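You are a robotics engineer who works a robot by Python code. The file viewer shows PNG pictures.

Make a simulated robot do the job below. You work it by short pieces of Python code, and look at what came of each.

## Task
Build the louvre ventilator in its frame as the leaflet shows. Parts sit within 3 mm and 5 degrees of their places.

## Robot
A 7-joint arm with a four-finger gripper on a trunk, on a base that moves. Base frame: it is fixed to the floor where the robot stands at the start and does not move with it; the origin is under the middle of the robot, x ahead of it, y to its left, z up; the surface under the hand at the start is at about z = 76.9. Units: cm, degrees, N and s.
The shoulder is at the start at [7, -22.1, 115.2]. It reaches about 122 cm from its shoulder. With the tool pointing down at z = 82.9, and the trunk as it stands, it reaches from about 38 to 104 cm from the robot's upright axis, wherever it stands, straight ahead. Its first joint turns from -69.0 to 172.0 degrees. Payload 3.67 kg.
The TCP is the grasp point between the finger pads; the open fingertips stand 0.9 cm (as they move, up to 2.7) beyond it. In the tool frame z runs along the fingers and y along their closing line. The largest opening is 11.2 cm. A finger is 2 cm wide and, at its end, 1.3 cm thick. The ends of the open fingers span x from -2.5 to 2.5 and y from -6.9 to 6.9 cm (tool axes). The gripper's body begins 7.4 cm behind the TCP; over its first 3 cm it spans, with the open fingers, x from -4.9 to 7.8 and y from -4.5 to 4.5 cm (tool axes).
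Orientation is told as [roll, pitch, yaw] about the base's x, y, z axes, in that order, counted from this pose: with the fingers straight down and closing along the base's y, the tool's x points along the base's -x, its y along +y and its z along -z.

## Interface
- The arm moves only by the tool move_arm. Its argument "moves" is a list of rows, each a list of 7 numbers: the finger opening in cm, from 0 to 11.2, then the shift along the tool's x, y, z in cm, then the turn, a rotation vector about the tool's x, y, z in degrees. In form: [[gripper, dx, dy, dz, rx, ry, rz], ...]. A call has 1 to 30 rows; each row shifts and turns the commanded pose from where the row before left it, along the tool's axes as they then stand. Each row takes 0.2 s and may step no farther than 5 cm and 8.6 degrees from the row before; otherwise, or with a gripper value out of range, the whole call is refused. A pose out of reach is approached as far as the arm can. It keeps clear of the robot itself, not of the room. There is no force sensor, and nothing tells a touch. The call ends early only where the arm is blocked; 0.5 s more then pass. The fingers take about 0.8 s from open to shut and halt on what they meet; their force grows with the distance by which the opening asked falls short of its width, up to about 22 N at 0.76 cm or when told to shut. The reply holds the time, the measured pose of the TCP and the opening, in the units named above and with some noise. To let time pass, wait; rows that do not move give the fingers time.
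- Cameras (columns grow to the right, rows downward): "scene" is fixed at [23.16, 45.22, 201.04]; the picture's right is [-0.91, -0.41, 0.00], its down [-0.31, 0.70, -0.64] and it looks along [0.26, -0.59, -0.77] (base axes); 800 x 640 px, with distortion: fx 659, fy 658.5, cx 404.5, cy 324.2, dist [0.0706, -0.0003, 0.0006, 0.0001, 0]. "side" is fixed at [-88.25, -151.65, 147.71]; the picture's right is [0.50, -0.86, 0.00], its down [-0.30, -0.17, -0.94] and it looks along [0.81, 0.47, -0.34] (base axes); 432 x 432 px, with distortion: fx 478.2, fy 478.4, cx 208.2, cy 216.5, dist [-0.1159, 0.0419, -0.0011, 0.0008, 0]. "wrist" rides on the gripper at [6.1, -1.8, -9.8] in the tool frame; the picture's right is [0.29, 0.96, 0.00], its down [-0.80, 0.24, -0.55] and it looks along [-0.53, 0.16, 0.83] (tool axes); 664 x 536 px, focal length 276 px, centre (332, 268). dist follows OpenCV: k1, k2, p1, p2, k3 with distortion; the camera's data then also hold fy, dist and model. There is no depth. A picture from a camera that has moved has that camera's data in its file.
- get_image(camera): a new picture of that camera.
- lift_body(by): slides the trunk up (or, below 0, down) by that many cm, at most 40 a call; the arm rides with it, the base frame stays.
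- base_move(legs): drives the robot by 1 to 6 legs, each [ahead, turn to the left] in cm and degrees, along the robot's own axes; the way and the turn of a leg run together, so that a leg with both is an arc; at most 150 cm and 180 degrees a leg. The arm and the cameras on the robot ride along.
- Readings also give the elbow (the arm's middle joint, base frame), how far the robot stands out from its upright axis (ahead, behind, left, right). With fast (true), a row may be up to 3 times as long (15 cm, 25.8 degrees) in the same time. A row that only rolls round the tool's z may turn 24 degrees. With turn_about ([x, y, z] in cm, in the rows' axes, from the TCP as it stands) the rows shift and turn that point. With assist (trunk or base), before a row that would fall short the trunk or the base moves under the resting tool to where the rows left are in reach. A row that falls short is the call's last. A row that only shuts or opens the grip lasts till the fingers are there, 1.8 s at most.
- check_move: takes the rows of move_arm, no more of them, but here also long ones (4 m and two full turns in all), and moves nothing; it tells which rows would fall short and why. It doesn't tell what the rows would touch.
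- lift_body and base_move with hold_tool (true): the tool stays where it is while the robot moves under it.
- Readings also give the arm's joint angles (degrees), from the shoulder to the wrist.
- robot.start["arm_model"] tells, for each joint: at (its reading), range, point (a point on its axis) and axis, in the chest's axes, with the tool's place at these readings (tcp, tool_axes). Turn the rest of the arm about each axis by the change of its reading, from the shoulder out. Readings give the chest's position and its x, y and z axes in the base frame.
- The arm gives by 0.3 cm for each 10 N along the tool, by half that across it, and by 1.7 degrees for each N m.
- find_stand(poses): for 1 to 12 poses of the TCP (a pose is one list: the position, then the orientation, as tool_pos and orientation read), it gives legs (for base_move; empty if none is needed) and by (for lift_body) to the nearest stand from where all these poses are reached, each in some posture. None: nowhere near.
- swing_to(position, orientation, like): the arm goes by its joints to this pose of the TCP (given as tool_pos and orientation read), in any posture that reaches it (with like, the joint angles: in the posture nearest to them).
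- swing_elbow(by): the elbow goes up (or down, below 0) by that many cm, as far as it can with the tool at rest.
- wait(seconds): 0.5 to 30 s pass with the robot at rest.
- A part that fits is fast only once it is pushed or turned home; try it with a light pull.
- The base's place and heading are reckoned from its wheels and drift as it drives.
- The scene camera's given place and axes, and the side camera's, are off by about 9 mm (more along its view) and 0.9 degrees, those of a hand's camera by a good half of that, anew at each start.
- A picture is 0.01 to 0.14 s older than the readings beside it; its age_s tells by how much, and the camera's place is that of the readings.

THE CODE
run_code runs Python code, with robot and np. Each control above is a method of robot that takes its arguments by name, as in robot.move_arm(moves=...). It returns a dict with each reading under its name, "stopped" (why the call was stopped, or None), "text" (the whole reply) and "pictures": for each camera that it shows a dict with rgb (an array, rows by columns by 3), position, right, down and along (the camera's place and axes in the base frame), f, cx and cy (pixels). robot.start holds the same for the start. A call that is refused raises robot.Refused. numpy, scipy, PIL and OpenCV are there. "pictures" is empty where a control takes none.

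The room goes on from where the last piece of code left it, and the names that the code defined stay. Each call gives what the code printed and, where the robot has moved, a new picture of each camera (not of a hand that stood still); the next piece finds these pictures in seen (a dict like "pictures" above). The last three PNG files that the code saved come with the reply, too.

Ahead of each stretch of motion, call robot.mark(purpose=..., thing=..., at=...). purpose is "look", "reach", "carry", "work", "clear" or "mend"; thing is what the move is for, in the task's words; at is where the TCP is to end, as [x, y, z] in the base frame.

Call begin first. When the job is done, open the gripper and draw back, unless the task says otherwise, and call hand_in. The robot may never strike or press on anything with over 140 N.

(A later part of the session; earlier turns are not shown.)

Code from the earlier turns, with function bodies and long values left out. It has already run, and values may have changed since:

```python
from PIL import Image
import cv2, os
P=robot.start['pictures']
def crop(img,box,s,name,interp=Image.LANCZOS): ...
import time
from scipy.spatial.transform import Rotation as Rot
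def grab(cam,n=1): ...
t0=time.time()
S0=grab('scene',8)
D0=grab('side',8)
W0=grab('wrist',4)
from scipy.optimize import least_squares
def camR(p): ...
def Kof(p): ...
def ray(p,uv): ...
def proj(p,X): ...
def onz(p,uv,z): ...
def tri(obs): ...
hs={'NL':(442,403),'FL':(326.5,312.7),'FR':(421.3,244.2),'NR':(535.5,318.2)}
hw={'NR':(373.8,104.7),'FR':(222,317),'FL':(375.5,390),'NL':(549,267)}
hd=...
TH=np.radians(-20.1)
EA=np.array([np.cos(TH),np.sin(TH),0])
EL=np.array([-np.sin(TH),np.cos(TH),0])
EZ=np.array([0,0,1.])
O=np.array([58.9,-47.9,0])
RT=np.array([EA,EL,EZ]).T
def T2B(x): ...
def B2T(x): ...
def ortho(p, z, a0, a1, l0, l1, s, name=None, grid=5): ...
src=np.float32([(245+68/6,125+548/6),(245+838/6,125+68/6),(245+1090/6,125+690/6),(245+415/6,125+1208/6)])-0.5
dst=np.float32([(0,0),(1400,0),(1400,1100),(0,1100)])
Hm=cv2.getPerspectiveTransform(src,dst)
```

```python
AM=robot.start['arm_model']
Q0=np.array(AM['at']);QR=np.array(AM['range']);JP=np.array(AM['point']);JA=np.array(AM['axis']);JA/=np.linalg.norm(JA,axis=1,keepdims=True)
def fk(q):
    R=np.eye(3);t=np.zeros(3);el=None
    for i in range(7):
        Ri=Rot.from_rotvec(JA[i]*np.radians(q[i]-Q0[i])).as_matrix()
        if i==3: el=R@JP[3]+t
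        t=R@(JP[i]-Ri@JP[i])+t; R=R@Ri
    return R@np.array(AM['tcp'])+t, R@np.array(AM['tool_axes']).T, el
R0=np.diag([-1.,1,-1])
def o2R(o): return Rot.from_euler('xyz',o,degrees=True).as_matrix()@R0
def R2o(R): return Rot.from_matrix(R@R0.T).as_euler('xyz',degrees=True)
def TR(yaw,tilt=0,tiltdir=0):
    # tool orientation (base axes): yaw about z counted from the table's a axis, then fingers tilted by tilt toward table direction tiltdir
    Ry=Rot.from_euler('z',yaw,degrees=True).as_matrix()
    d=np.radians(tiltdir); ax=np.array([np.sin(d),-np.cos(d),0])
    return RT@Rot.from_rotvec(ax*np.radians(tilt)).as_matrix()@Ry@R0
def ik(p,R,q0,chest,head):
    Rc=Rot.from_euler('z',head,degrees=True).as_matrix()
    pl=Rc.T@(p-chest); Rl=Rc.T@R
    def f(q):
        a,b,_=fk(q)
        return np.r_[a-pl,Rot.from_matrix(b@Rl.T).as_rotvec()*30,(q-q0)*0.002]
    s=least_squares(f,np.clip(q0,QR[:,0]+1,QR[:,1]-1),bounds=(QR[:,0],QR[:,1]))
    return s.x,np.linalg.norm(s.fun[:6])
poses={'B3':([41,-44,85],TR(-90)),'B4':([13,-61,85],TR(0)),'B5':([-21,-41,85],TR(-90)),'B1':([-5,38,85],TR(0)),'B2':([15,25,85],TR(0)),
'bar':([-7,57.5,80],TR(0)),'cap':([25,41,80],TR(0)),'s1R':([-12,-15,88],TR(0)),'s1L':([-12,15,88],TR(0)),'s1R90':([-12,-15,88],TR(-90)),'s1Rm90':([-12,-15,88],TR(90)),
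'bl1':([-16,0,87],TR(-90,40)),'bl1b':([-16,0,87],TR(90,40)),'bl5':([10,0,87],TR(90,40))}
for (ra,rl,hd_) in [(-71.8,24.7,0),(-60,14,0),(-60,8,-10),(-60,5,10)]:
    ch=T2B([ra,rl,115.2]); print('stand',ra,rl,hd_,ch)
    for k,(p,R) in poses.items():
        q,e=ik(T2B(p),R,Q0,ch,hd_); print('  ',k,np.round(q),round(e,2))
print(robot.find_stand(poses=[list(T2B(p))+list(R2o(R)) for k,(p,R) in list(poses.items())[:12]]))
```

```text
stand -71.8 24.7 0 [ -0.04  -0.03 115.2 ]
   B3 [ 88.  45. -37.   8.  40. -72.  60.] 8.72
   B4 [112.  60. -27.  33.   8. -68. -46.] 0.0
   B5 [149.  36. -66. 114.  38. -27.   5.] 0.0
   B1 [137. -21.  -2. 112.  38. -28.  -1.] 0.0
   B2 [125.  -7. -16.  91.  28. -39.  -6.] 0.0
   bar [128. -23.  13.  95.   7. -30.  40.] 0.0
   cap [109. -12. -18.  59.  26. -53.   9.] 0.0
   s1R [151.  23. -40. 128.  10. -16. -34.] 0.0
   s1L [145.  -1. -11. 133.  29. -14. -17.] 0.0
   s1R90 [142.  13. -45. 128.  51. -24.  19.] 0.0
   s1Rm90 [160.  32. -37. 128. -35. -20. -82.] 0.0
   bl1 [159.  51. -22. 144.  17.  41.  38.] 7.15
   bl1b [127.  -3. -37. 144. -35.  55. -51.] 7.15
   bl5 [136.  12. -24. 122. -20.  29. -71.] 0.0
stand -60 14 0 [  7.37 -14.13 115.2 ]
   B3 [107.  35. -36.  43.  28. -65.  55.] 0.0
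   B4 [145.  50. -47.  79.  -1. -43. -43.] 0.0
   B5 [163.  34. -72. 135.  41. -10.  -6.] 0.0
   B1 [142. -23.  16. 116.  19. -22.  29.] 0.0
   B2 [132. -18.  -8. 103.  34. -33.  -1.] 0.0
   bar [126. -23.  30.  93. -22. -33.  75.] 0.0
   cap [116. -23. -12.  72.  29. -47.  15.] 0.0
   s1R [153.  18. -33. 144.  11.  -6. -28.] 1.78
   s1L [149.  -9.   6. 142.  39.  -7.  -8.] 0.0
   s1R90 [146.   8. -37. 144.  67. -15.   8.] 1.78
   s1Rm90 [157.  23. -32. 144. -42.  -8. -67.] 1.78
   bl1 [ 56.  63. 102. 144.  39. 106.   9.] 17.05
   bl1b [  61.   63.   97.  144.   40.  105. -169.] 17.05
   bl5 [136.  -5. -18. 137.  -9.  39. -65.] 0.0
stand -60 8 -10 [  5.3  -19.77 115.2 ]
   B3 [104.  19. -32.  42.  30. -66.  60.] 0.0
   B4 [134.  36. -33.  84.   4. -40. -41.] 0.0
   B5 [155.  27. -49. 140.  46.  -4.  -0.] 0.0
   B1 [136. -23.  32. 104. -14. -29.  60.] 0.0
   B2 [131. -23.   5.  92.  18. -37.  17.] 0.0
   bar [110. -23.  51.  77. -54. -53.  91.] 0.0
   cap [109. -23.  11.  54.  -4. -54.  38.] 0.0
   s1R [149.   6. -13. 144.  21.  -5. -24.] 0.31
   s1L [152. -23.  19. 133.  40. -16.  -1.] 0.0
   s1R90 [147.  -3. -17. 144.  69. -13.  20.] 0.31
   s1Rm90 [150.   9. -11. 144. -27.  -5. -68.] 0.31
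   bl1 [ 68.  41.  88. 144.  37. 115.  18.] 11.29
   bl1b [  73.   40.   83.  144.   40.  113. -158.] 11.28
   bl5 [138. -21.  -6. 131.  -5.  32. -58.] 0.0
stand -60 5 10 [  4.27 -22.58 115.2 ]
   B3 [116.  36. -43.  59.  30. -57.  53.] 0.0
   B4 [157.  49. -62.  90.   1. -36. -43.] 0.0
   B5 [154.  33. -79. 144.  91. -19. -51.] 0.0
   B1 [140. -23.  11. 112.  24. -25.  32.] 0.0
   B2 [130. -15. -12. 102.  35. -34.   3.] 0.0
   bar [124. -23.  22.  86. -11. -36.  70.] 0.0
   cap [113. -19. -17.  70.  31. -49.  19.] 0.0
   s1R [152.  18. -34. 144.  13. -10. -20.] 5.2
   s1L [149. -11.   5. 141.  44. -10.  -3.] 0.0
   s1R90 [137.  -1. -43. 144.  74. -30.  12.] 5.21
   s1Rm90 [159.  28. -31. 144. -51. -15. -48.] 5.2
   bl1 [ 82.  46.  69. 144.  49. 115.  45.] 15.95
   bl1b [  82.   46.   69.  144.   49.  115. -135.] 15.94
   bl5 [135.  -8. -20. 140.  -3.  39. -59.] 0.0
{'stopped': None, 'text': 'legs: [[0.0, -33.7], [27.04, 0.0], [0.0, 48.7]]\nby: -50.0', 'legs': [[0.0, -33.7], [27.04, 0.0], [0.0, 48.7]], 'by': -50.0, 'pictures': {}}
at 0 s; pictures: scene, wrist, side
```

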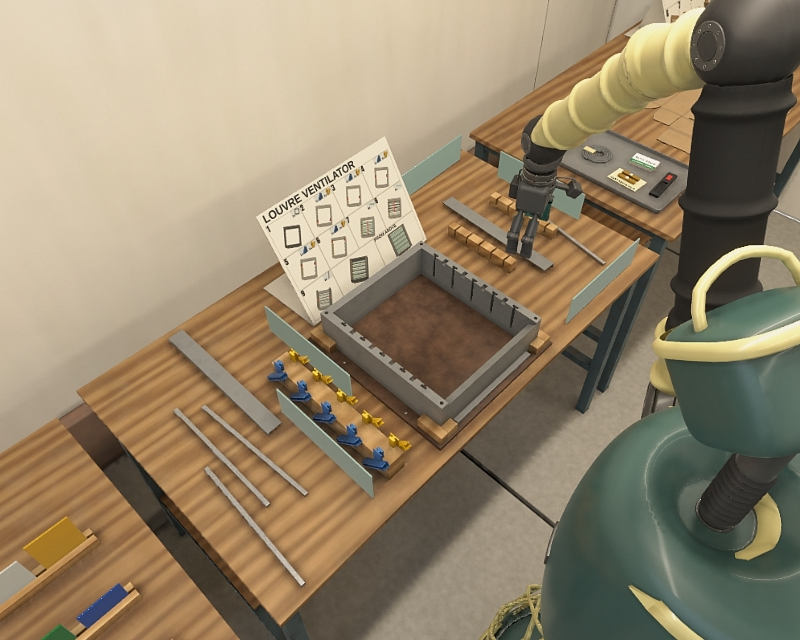

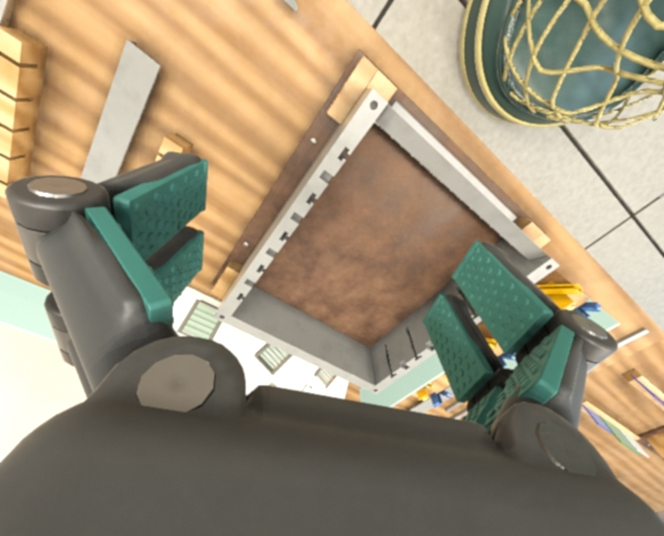

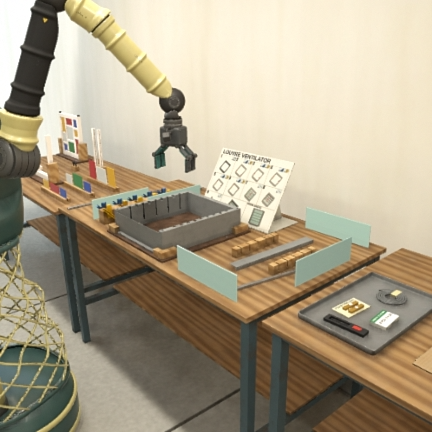

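```python
from scipy.spatial.transform import Slerp
for i in range(3):
    p=grab('wrist'); print(np.round(p['position'],3).tolist(),p['right'].tolist(),p['along'].tolist())
CMD={'p':np.array(robot.start['tool_pos'],float),'R':o2R([0,0,0]),'g':11.2}
LAST=dict(robot.start)
def plan(wps,step=4.5,astep=8.0,rnd=3.0,ease=True,start=None):
    # wps: list of (p_base,R,g[,round]); returns list of (p,R,g)
    s=start or CMD
    pts=[(s['p'],s['R'],s['g'])]+[(np.array(w[0],float),w[1],w[2]) for w in wps]
    rr=[0]+[(w[3] if len(w)>3 else rnd) for w in wps]
    def lerp(A,B,t):
        rv=Rot.from_matrix(A[1].T@B[1]).as_rotvec()
        return (A[0]+(B[0]-A[0])*t,A[1]@Rot.from_rotvec(rv*t).as_matrix(),A[2]+(B[2]-A[2])*t)
    dense=[pts[0]];cur=pts[0]
    for i in range(1,len(pts)):
        if i<len(pts)-1 and rr[i]>0:
            L0=np.linalg.norm(pts[i][0]-pts[i-1][0]);L1=np.linalg.norm(pts[i+1][0]-pts[i][0])
            A=lerp(pts[i],pts[i-1],min(.5,rr[i]/max(L0,1e-6)));B=lerp(pts[i],pts[i+1],min(.5,rr[i]/max(L1,1e-6)))
            dense+=[lerp(cur,A,t) for t in np.linspace(0,1,41)[1:]]
            dense+=[lerp(lerp(A,pts[i],t),lerp(pts[i],B,t),t) for t in np.linspace(0,1,21)[1:]]
            cur=B
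        else:
            dense+=[lerp(cur,pts[i],t) for t in np.linspace(0,1,41)[1:]];cur=pts[i]
    c=[0]
    for A,B in zip(dense[:-1],dense[1:]):
        c.append(c[-1]+max(np.linalg.norm(B[0]-A[0])/step,np.degrees(Rot.from_matrix(A[1].T@B[1]).magnitude())/astep,1e-7))
    c=np.array(c);tot=c[-1]
    if ease and tot>1.2:
        n=int(np.ceil(tot+1.0)); w=np.ones(n); w[0]=.55; w[-1]=.45
    else:
        n=max(1,int(np.ceil(tot-1e-6))); w=np.ones(n)
    ss=np.cumsum(w)/w.sum()*tot
    out=[]
    for x in ss:
        j=min(max(np.searchsorted(c,x),1),len(c)-1)
        out.append(lerp(dense[j-1],dense[j],np.clip((x-c[j-1])/(c[j]-c[j-1]),0,1)))
    out[-1]=pts[-1]
    return out
def rows_of(seq,start=None):
    s=start or CMD
    p,R=s['p'],s['R'];rows=[]
    for P_,R_,g in seq:
        rows.append([float(np.clip(g,0,11.2))]+list(map(float,R.T@(P_-p)))+list(map(float,np.degrees(Rot.from_matrix(R.T@R_).as_rotvec()))))
        p,R=P_,R_
    return rows
def report(r):
    global LAST
    LAST=r
    pm=np.array(r['tool_pos']);Rm=o2R(r['orientation'])
    print('t',r['t'],'T',B2T(pm),'err',(pm-CMD['p'])@RT,'rot',np.degrees(Rot.from_matrix(Rm@CMD['R'].T).as_rotvec())@RT,'g',r['gripper_width'],'q',np.round(r['joint angles']).astype(int).tolist(),'chest',r['chest position'][2],'STOP:'+str(r['stopped']) if r['stopped'] else '')
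LOG=[]
def run(seq,**kw):
    for i in range(0,len(seq),30):
        part=seq[i:i+30]
        r=robot.move_arm(moves=rows_of(part),**kw)
        CMD.update(p=part[-1][0].copy(),R=part[-1][1].copy(),g=part[-1][2])
        LOG.append(({k:v for k,v in r.items() if k!='pictures'},dict(CMD)))
        if r['stopped']:
            report(r);print(r['text']);raise RuntimeError('stopped')
    report(r);return r
def go(wps,**kw): return run(plan(wps,**kw))
def chk(wps,**kw):
    seq=plan(wps,**kw); print(len(seq),robot.check_move(moves=rows_of(seq[:30]))['text'])
# nominal wrist camera in tool frame
Rt=o2R(robot.start['orientation']);pt=np.array(robot.start['tool_pos'])
WC_R=camR(P['wrist'])@Rt; WC_p=Rt.T@(P['wrist']['position']-pt); print(WC_R,WC_p)
def vcam(p,R): 
    M=WC_R@R.T
    return dict(position=p+R@WC_p,right=M[0],down=M[1],along=M[2],f=275.9,cx=332.,cy=268.)
Rl=TR(-17,45,0); cam=T2B([11,-5.5,102]); pl=cam-Rl@WC_p
print(B2T(pl))
c=vcam(pl,Rl)
LF=np.array([[41,15.5,102],[41,-27,102],[26,-27,77],[26,15.5,77]])
im=W0['rgb'].copy()
for t in np.linspace(0,1,5):
    u=proj(c,T2B([LF[0]*(1-t)+LF[1]*t,LF[3]*(1-t)+LF[2]*t])).astype(int);cv2.line(im,tuple(u[0]),tuple(u[1]),(255,0,0),1)
for t in [0,.1,.4,.7,1]:
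    u=proj(c,T2B([LF[0]*(1-t)+LF[3]*t,LF[1]*(1-t)+LF[2]*t])).astype(int);cv2.line(im,tuple(u[0]),tuple(u[1]),(255,0,0),1)
Image.fromarray(im).save('a.png')
chk([(pl,Rl,11.2)])
```

```text
[36.65, -61.5, 117.73] [-0.2876, 0.9577, 0.0015] [0.5299, 0.1604, -0.8328]
[36.65, -61.5, 117.73] [-0.2876, 0.9577, 0.0015] [0.5299, 0.1604, -0.8328]
[36.65, -61.5, 117.73] [-0.2876, 0.9577, 0.0015] [0.5299, 0.1604, -0.8328]
[[ 0.29  0.96  0.  ]
 [-0.8   0.24 -0.55]
 [-0.53  0.16  0.83]] [ 6.02 -1.77 -9.65]
[22.26 -5.56 99.61]
10 every row is in reach
at 0 s; pictures: scene, wrist, side, a.png
```

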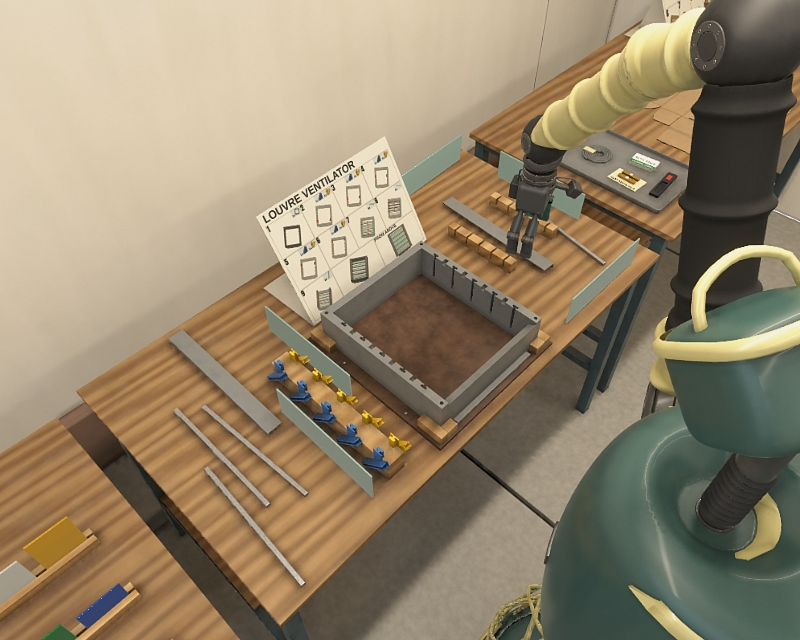

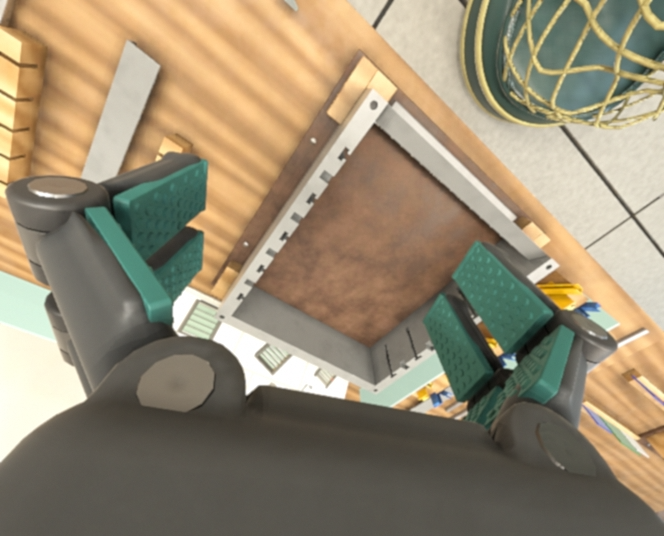

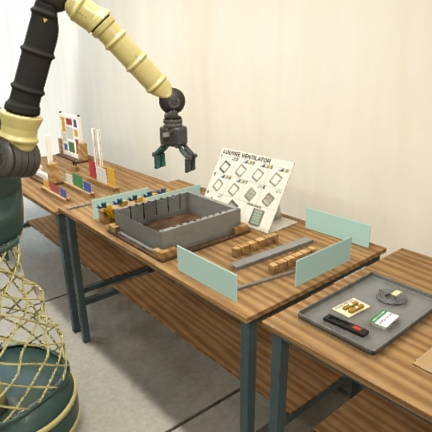

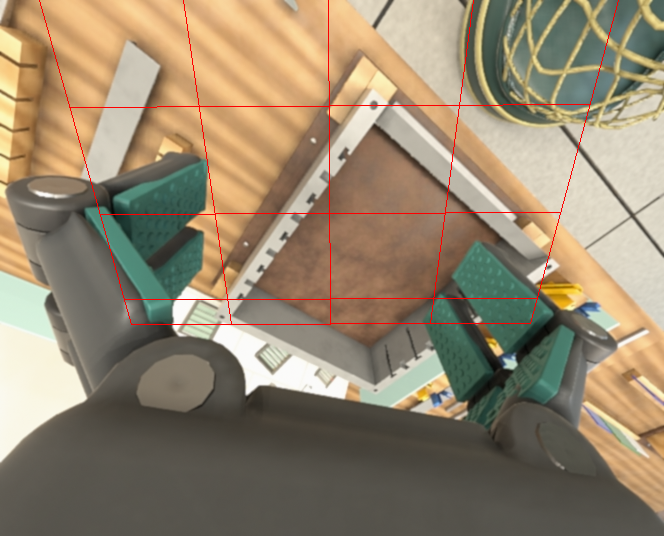

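```python
Rl=TR(-17,38,0); cam=T2B([10.5,-5.5,102]); pl=cam-Rl@WC_p
robot.mark(purpose='look',thing='leaflet',at=pl.tolist())
r=go([(pl,Rl,11.2)])
VIEWS={}
def snap(name,n=3):
    p=grab('wrist',n); p['tool_pos']=np.array(LAST['tool_pos']); p['ori']=np.array(LAST['orientation']); p['cmd']=dict(CMD); p['q']=np.array(LAST['joint angles']); p['g']=LAST['gripper_width']; p['chest']=np.array(LAST['chest position'])
    VIEWS[name]=p; return p
p=snap('leaf',4)
Image.fromarray(p['rgb']).rotate(180).resize((1660,1340),Image.LANCZOS).save('a.png')
Rt=o2R(r['orientation']);print(Rt.T@(p['position']-r['tool_pos']),camR(p)@Rt)
print(r['text'])
```

```text
t 2.9 T [21.24 -5.59 98.23] err [-0.14 -0.03 -0.03] rot [-0.03  0.08  0.07] g 11.21 q [148, 26, -19, 106, 32, 3, -29] chest 115.26 
[ 5.98 -1.71 -9.63] [[ 0.29  0.96  0.  ]
 [-0.8   0.24 -0.55]
 [-0.53  0.16  0.83]]
t: 2.9
tool_pos: [76.93, -60.45, 98.23]
orientation: [12.8, -36.0, -41.2]
gripper_width: 11.21
joint angles: [147.5, 25.7, -19.3, 105.7, 32.0, 2.9, -28.9]
elbow: [34.64, -45.6, 152.38]
joints allow a turn about the tool's z of: [270.0, -340.0]
trunk travel left (down, up): [-60.0, 24.0]
robot x, y, heading: [0.16, -0.06, 0.1]
stands out: [82.8, 28.0, 30.0, 67.6]
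chest position: [-0.01, -0.09, 115.26]
chest axes: [[1.0, 0.0001, -0.0002], [-0.0001, 1.0, 0.0006], [0.0002, -0.0006, 1.0]]
at 3 s; pictures: scene, wrist, side, a.png
```

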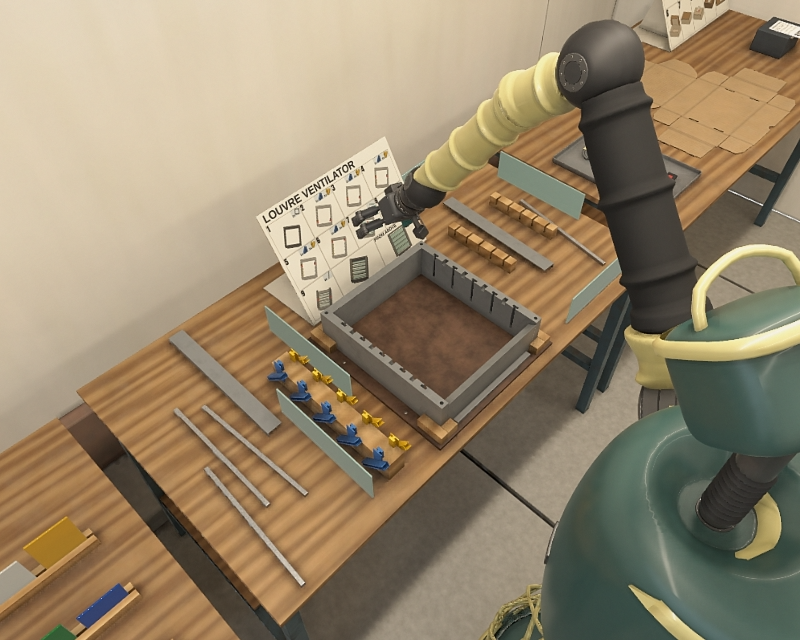

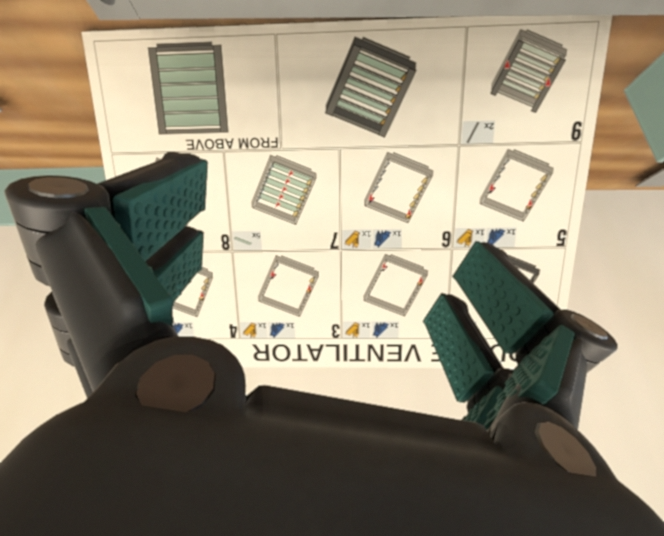

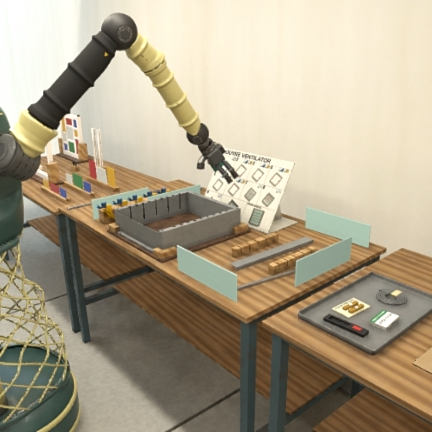

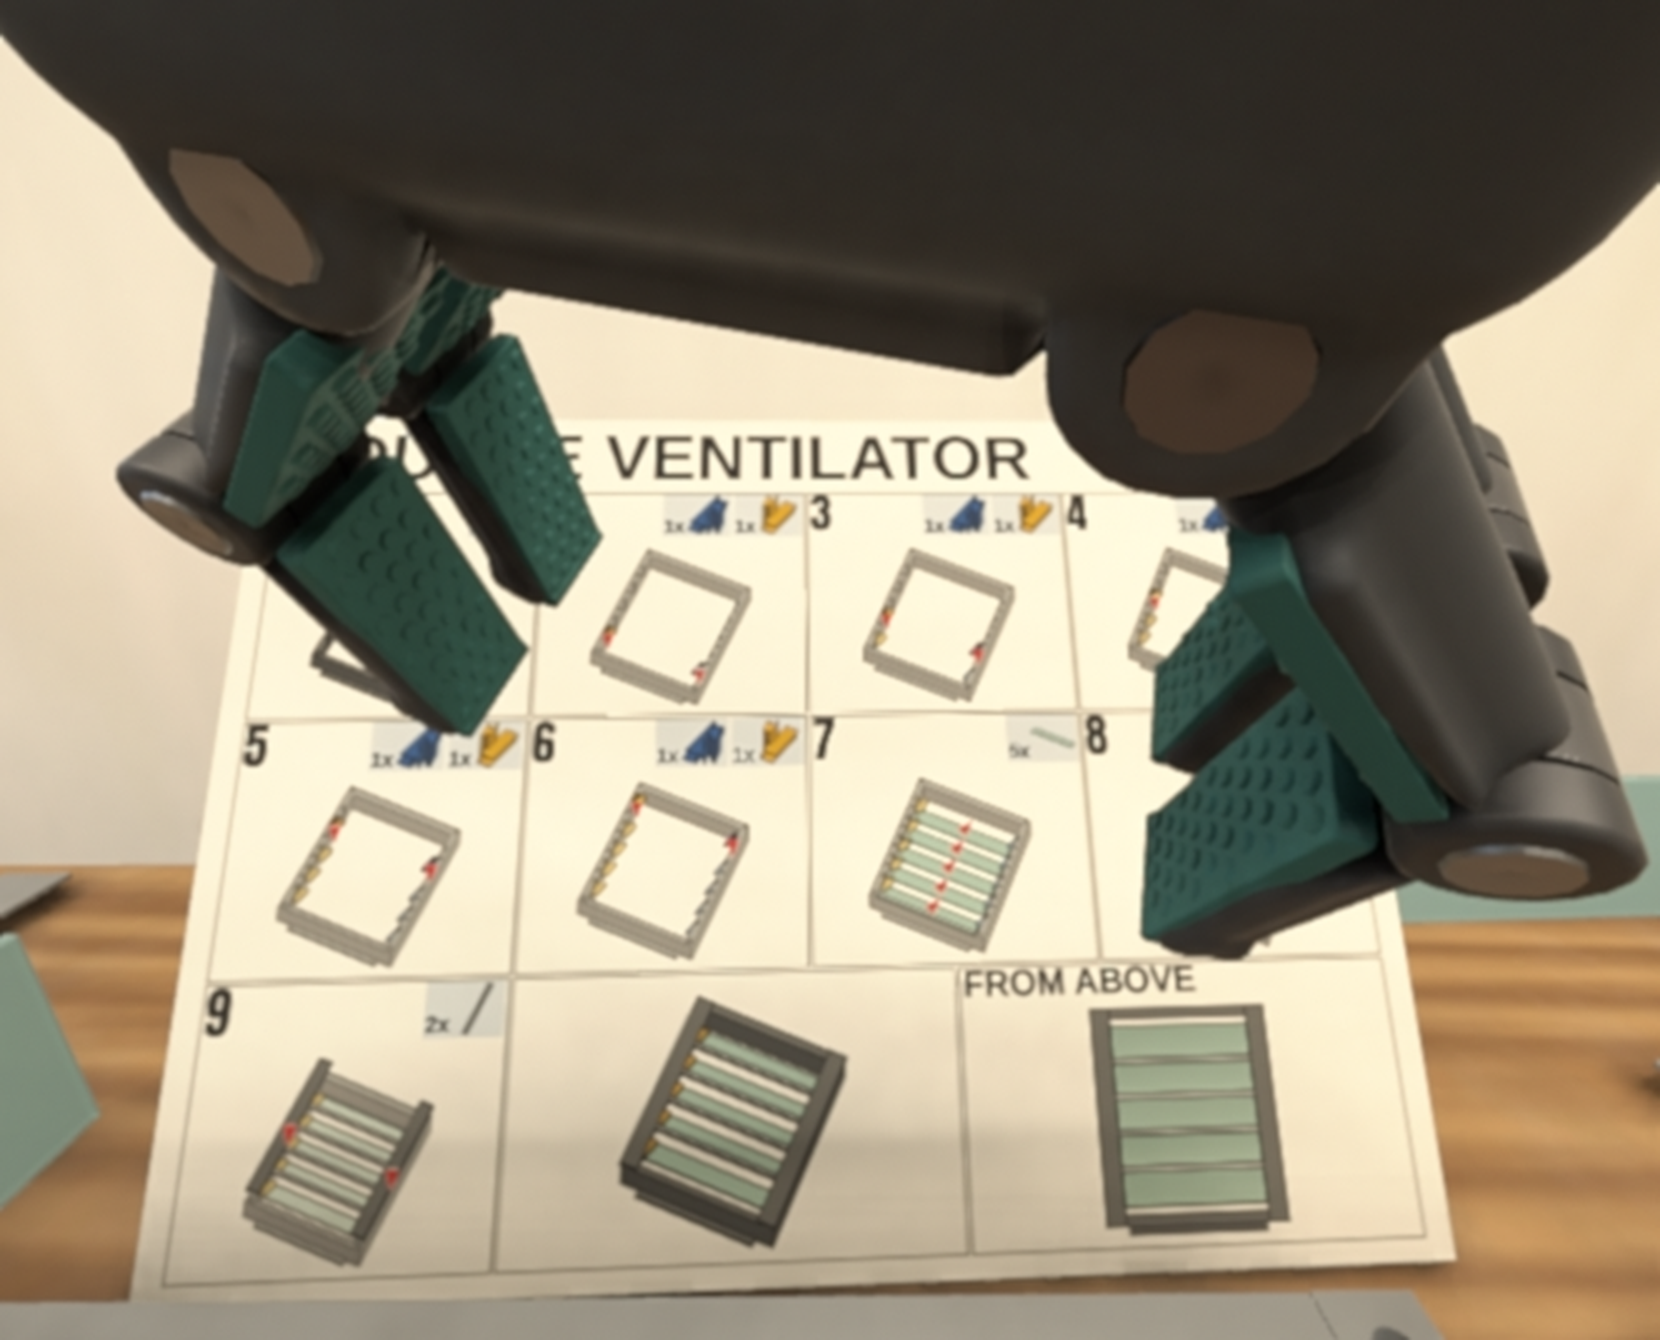

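```python
robot.mark(purpose='reach',thing='yellow clip',at=T2B([-13,28,94]).tolist())
r=go([(T2B([0,13,96]),TR(0,8,0),11.2)])
p=snap('jambL',4)
Image.fromarray(p['rgb']).resize((1660,1340),Image.LANCZOS).save('a.png')
Rt=o2R(r['orientation']);print(Rt.T@(p['position']-r['tool_pos']),camR(p)@Rt)
```

```text
t 5.0 T [ 0.   13.14 95.89] err [ 0.    0.14 -0.11] rot [-0.2   0.   -0.03] g 11.21 q [148, -5, -19, 122, 34, -24, -23] chest 115.24 
[ 6.   -1.74 -9.77] [[ 0.29  0.96 -0.  ]
 [-0.8   0.24 -0.55]
 [-0.53  0.16  0.83]]
at 5 s; pictures: scene, wrist, side, a.png
```

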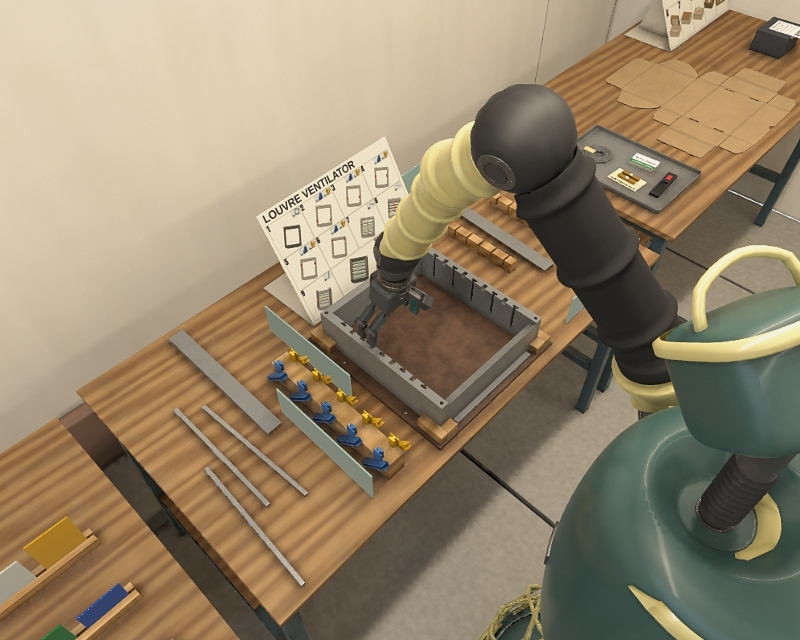

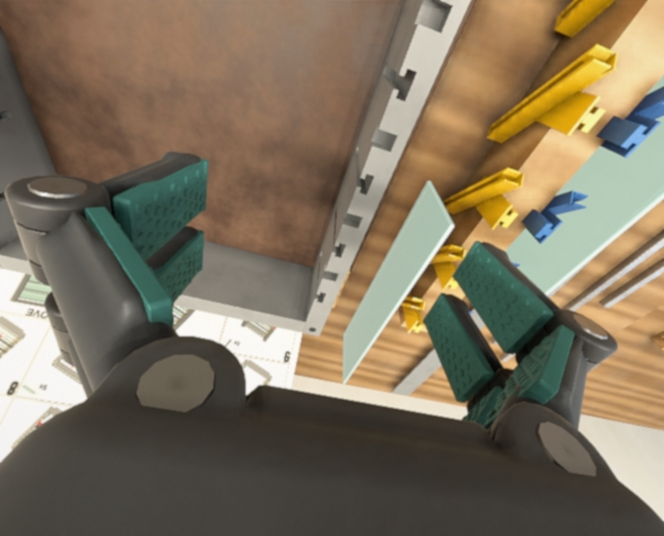

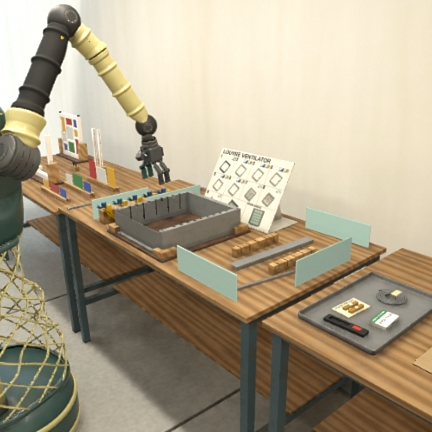

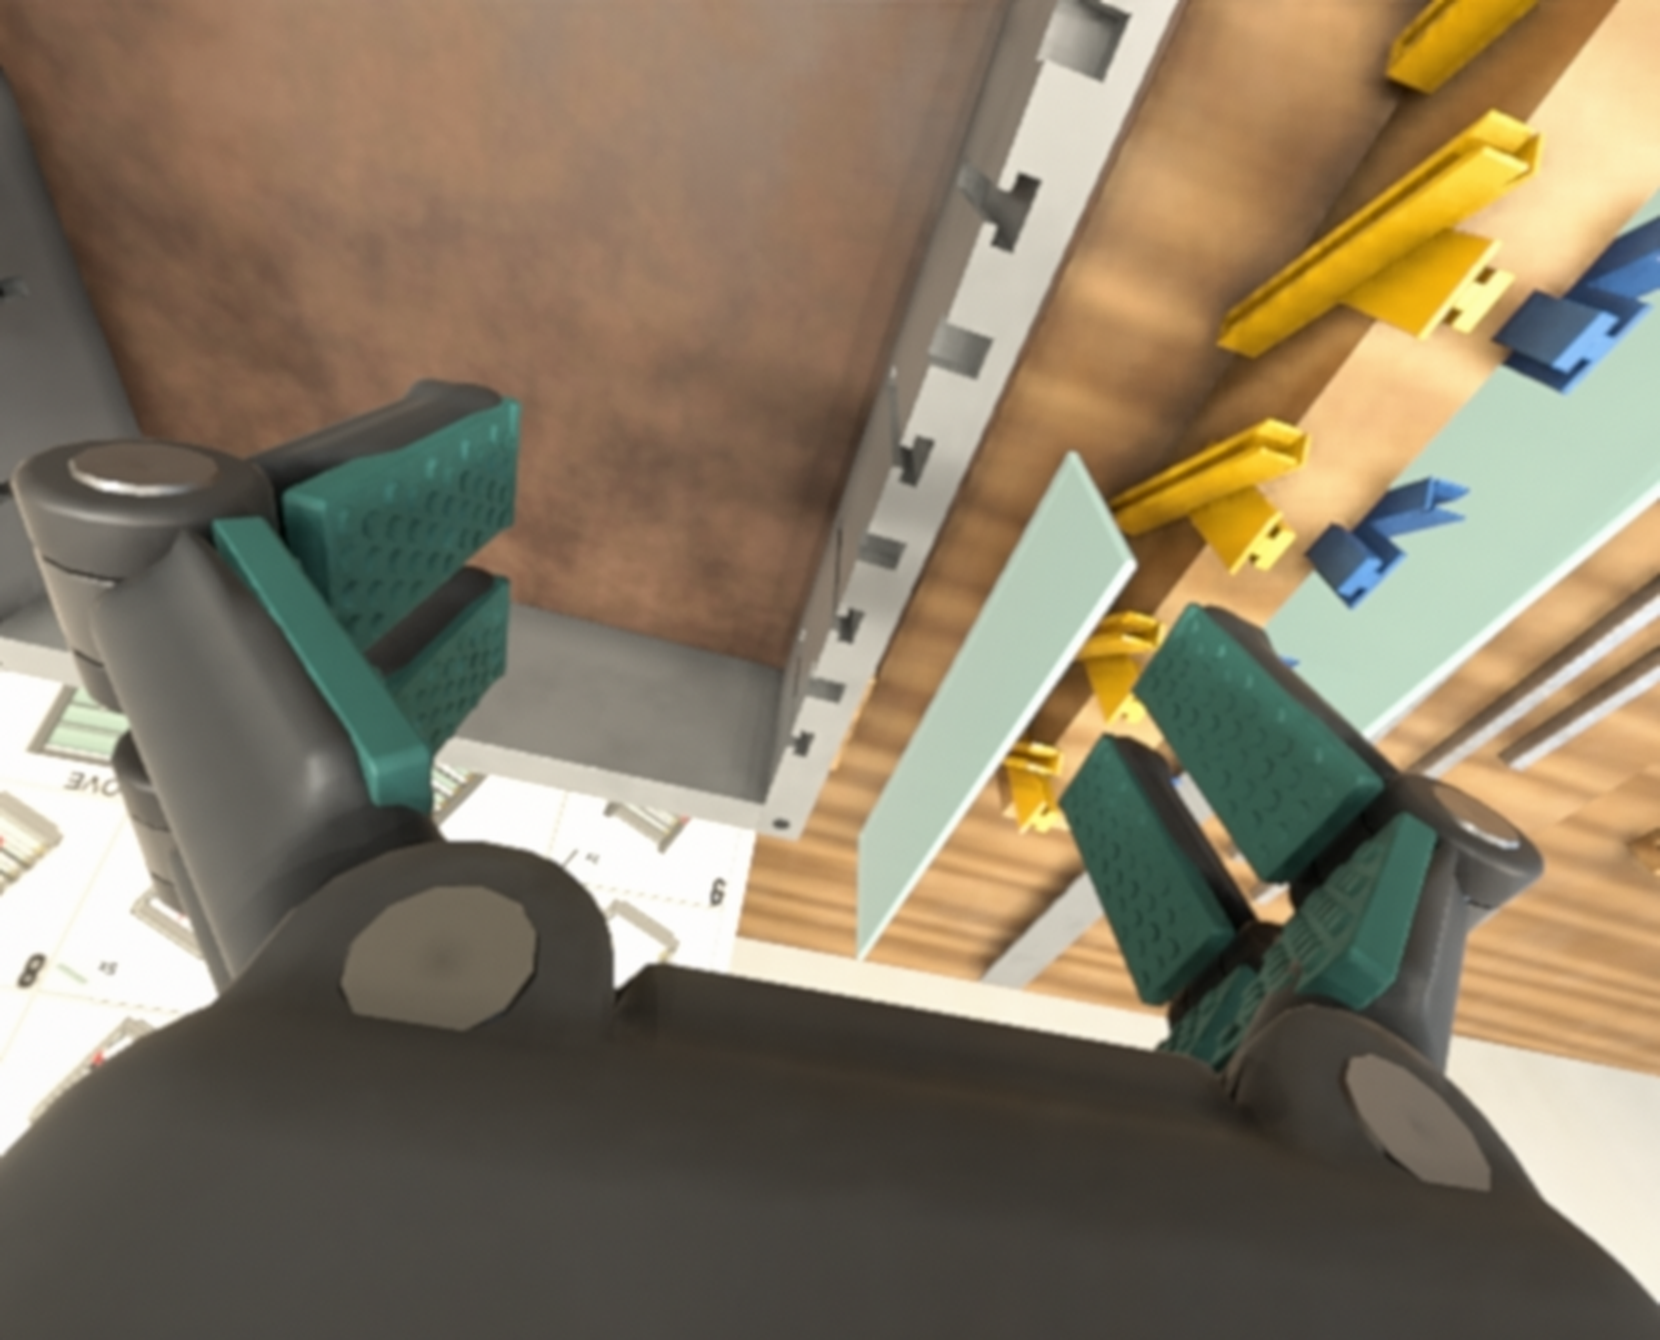

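```python
p=VIEWS['jambL']
crop(p['rgb'],(470,10,664,170),8,'a.png',Image.BICUBIC)
ortho(p,85.9,-17,20,8,40,36,'b.png',grid=2)
crop(p['rgb'],(350,0,480,160),8,'c.png',Image.BICUBIC)
```

```text
at 5 s; pictures: a.png, b.png, c.png
```

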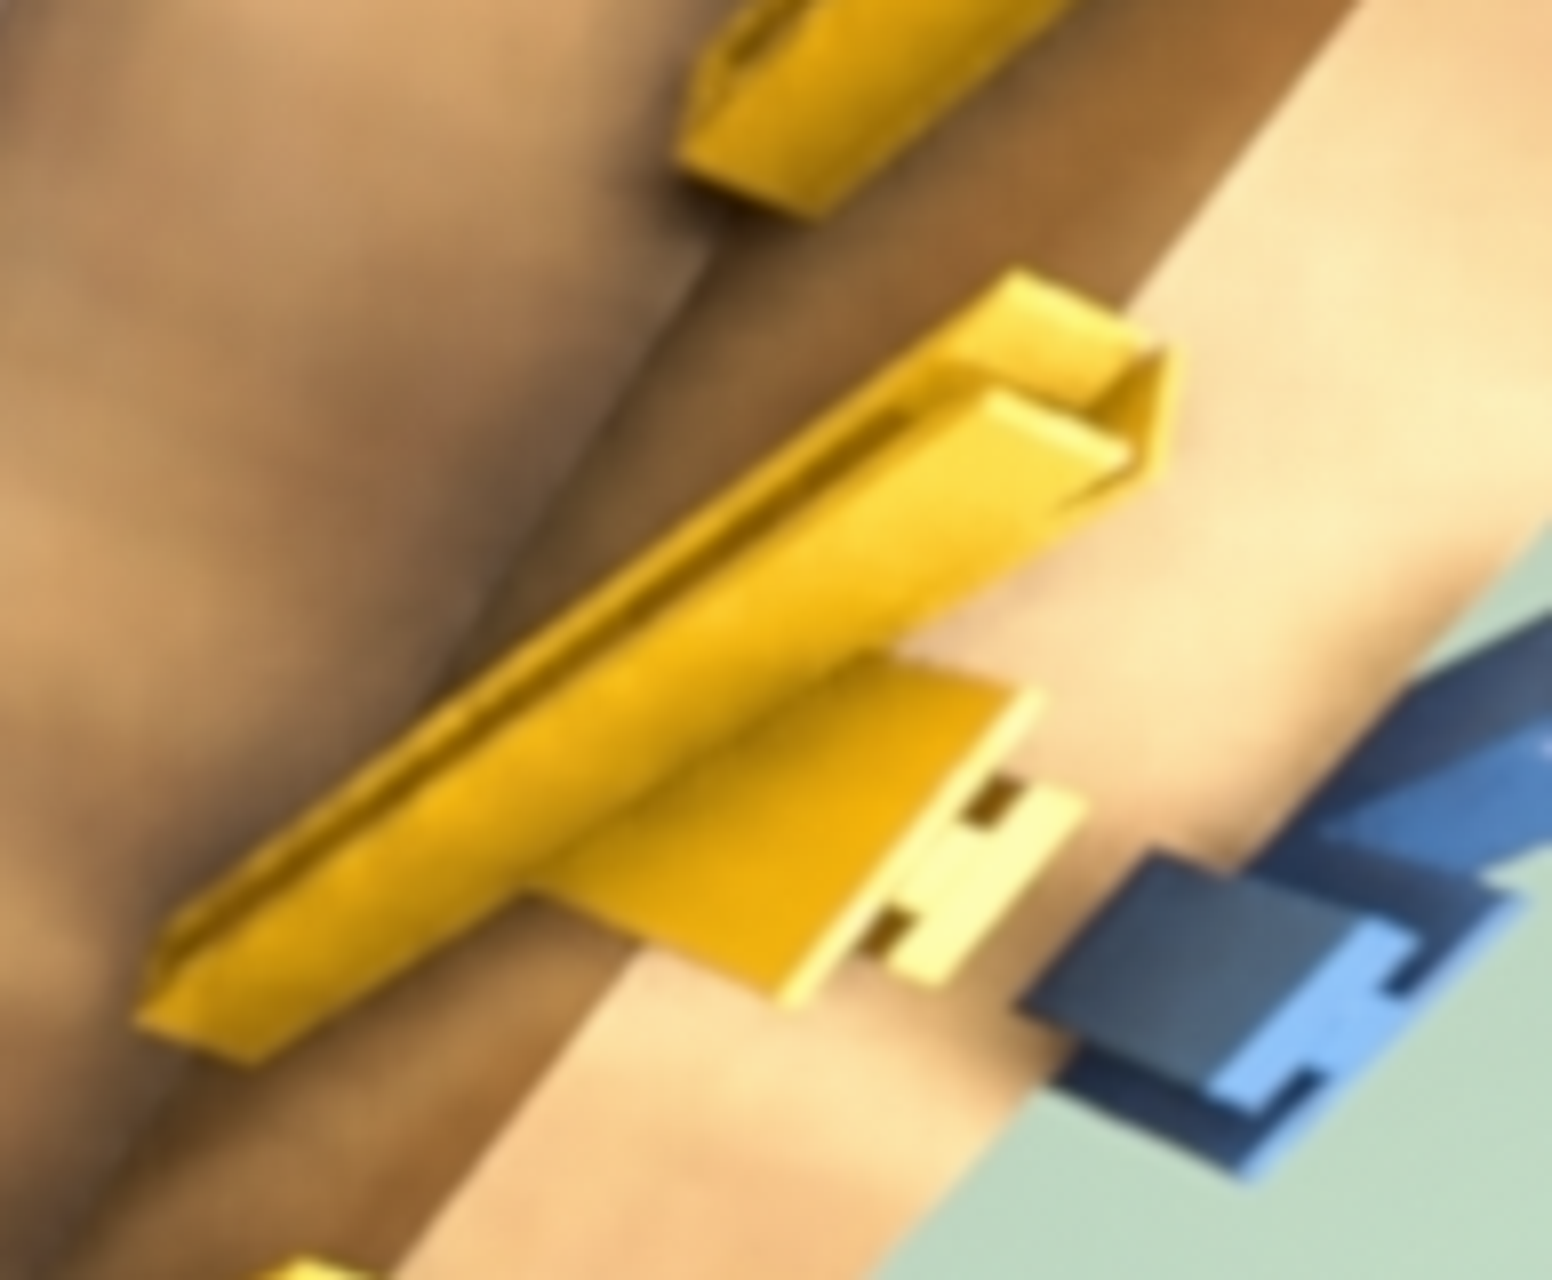

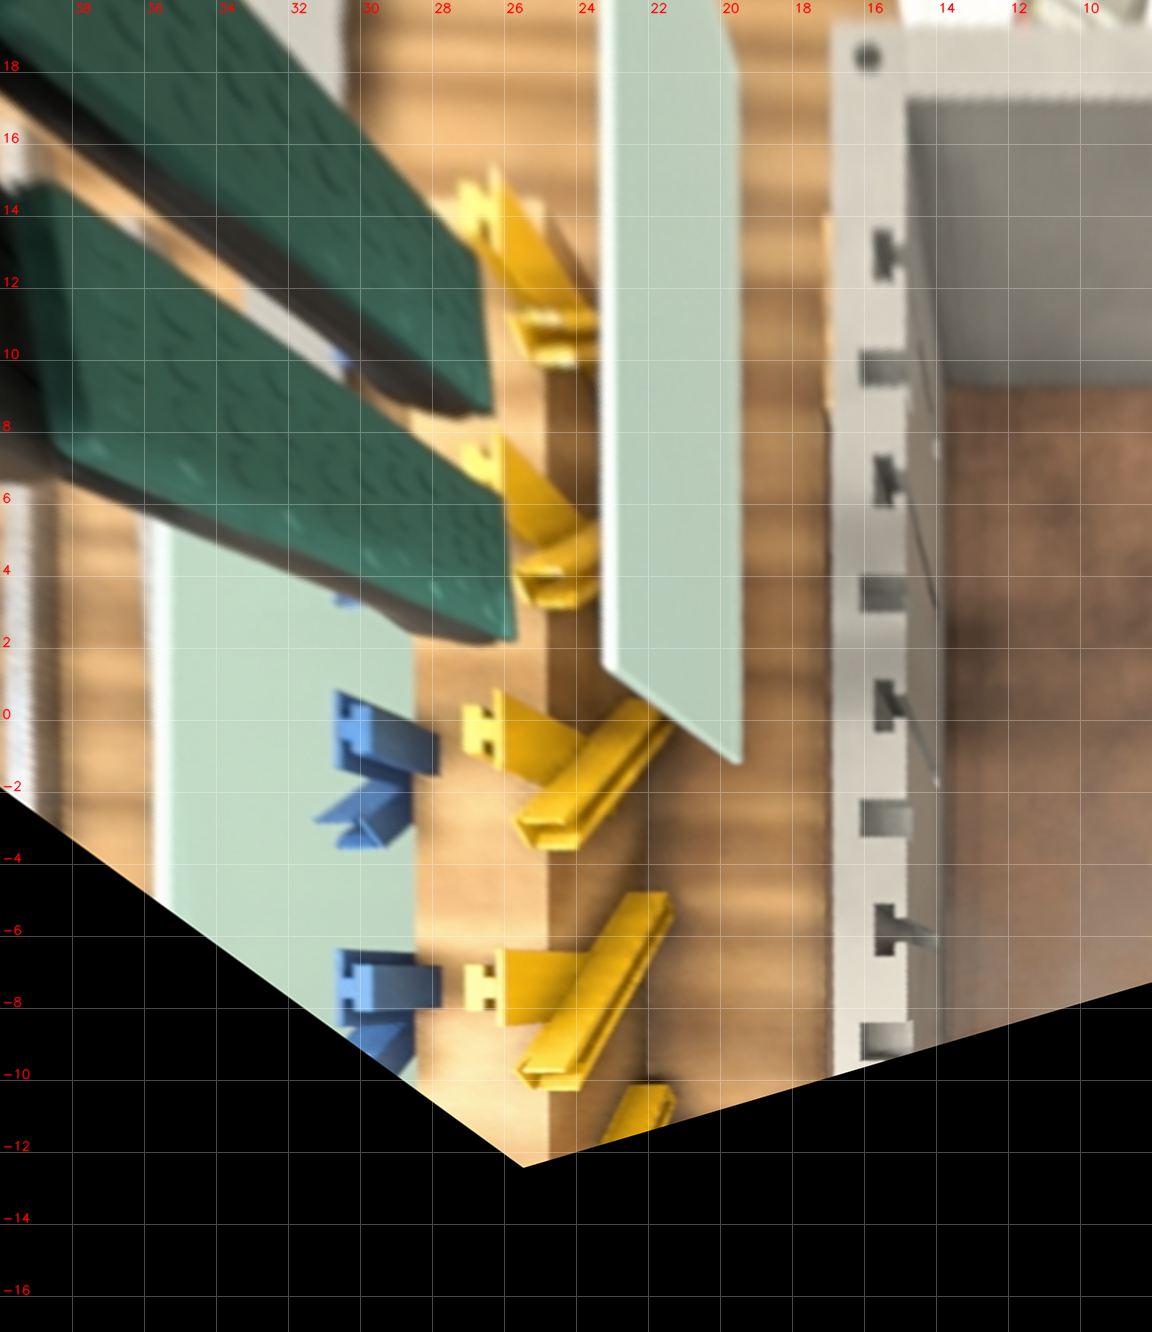

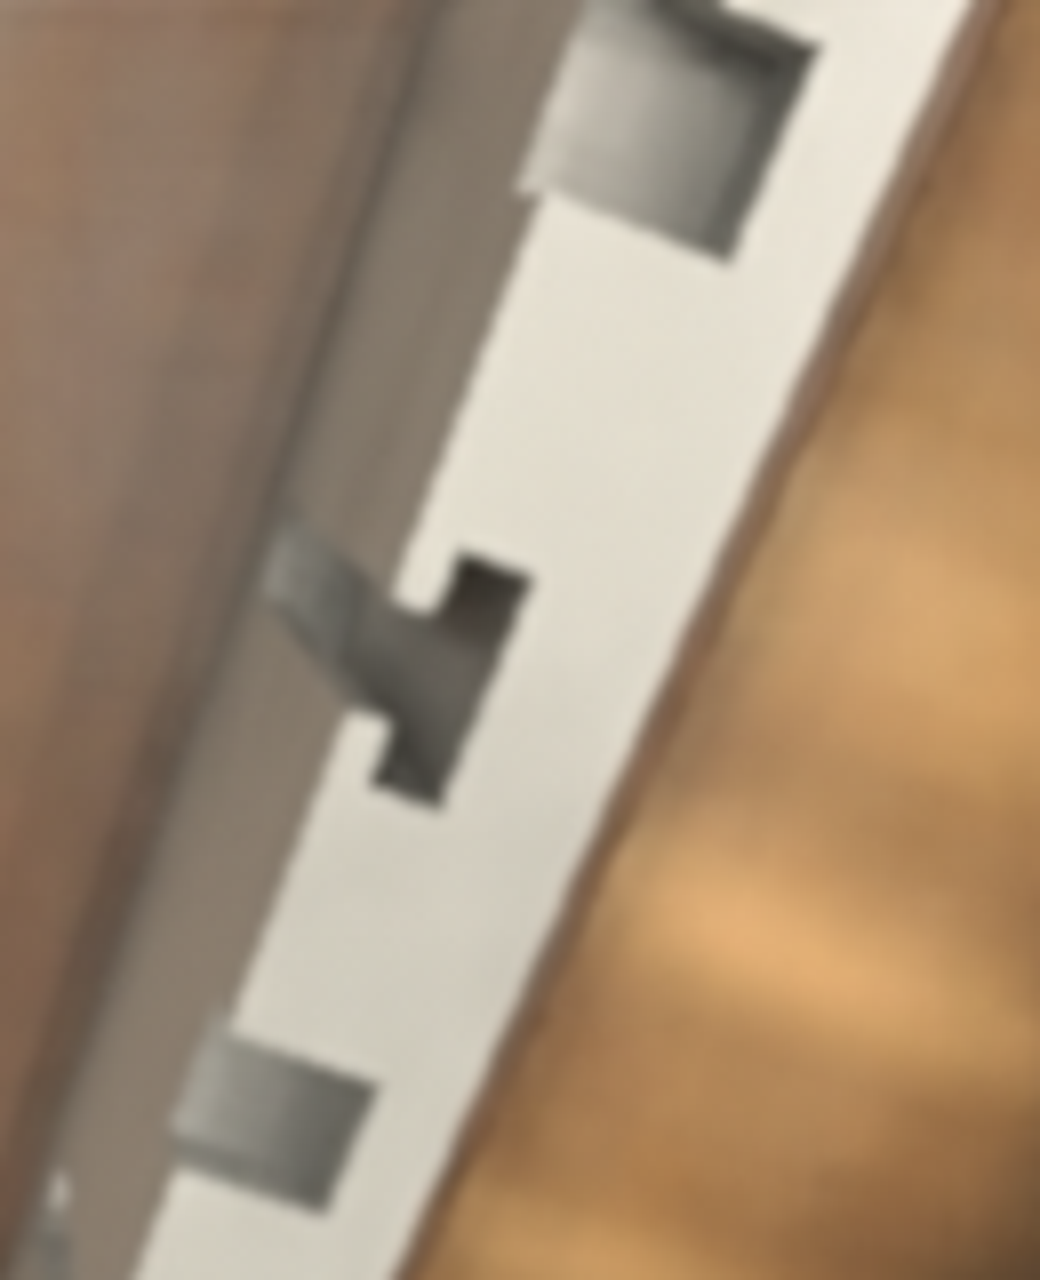

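```python
r=go([(T2B([-14,28,92]),TR(0),3.4)])
p=snap('y1a',4)
Image.fromarray(p['rgb']).resize((1660,1340),Image.LANCZOS).save('a.png')
Rt=o2R(r['orientation']);print(Rt.T@(p['position']-r['tool_pos']),camR(p)@Rt)
ortho(p,84.3,-22,0,18,40,50,'b.png',grid=2)
```

```text
t 6.7 T [-13.86  27.98  92.11] err [ 0.14 -0.02  0.11] rot [-0.2 -0.2 -0.2] g 3.38 q [150, -14, 0, 130, 33, -22, -4] chest 115.22 
[ 6.06 -1.9  -9.72] [[ 0.29  0.96  0.  ]
 [-0.8   0.24 -0.56]
 [-0.53  0.16  0.83]]
at 7 s; pictures: scene, wrist, side, a.png, b.png
```

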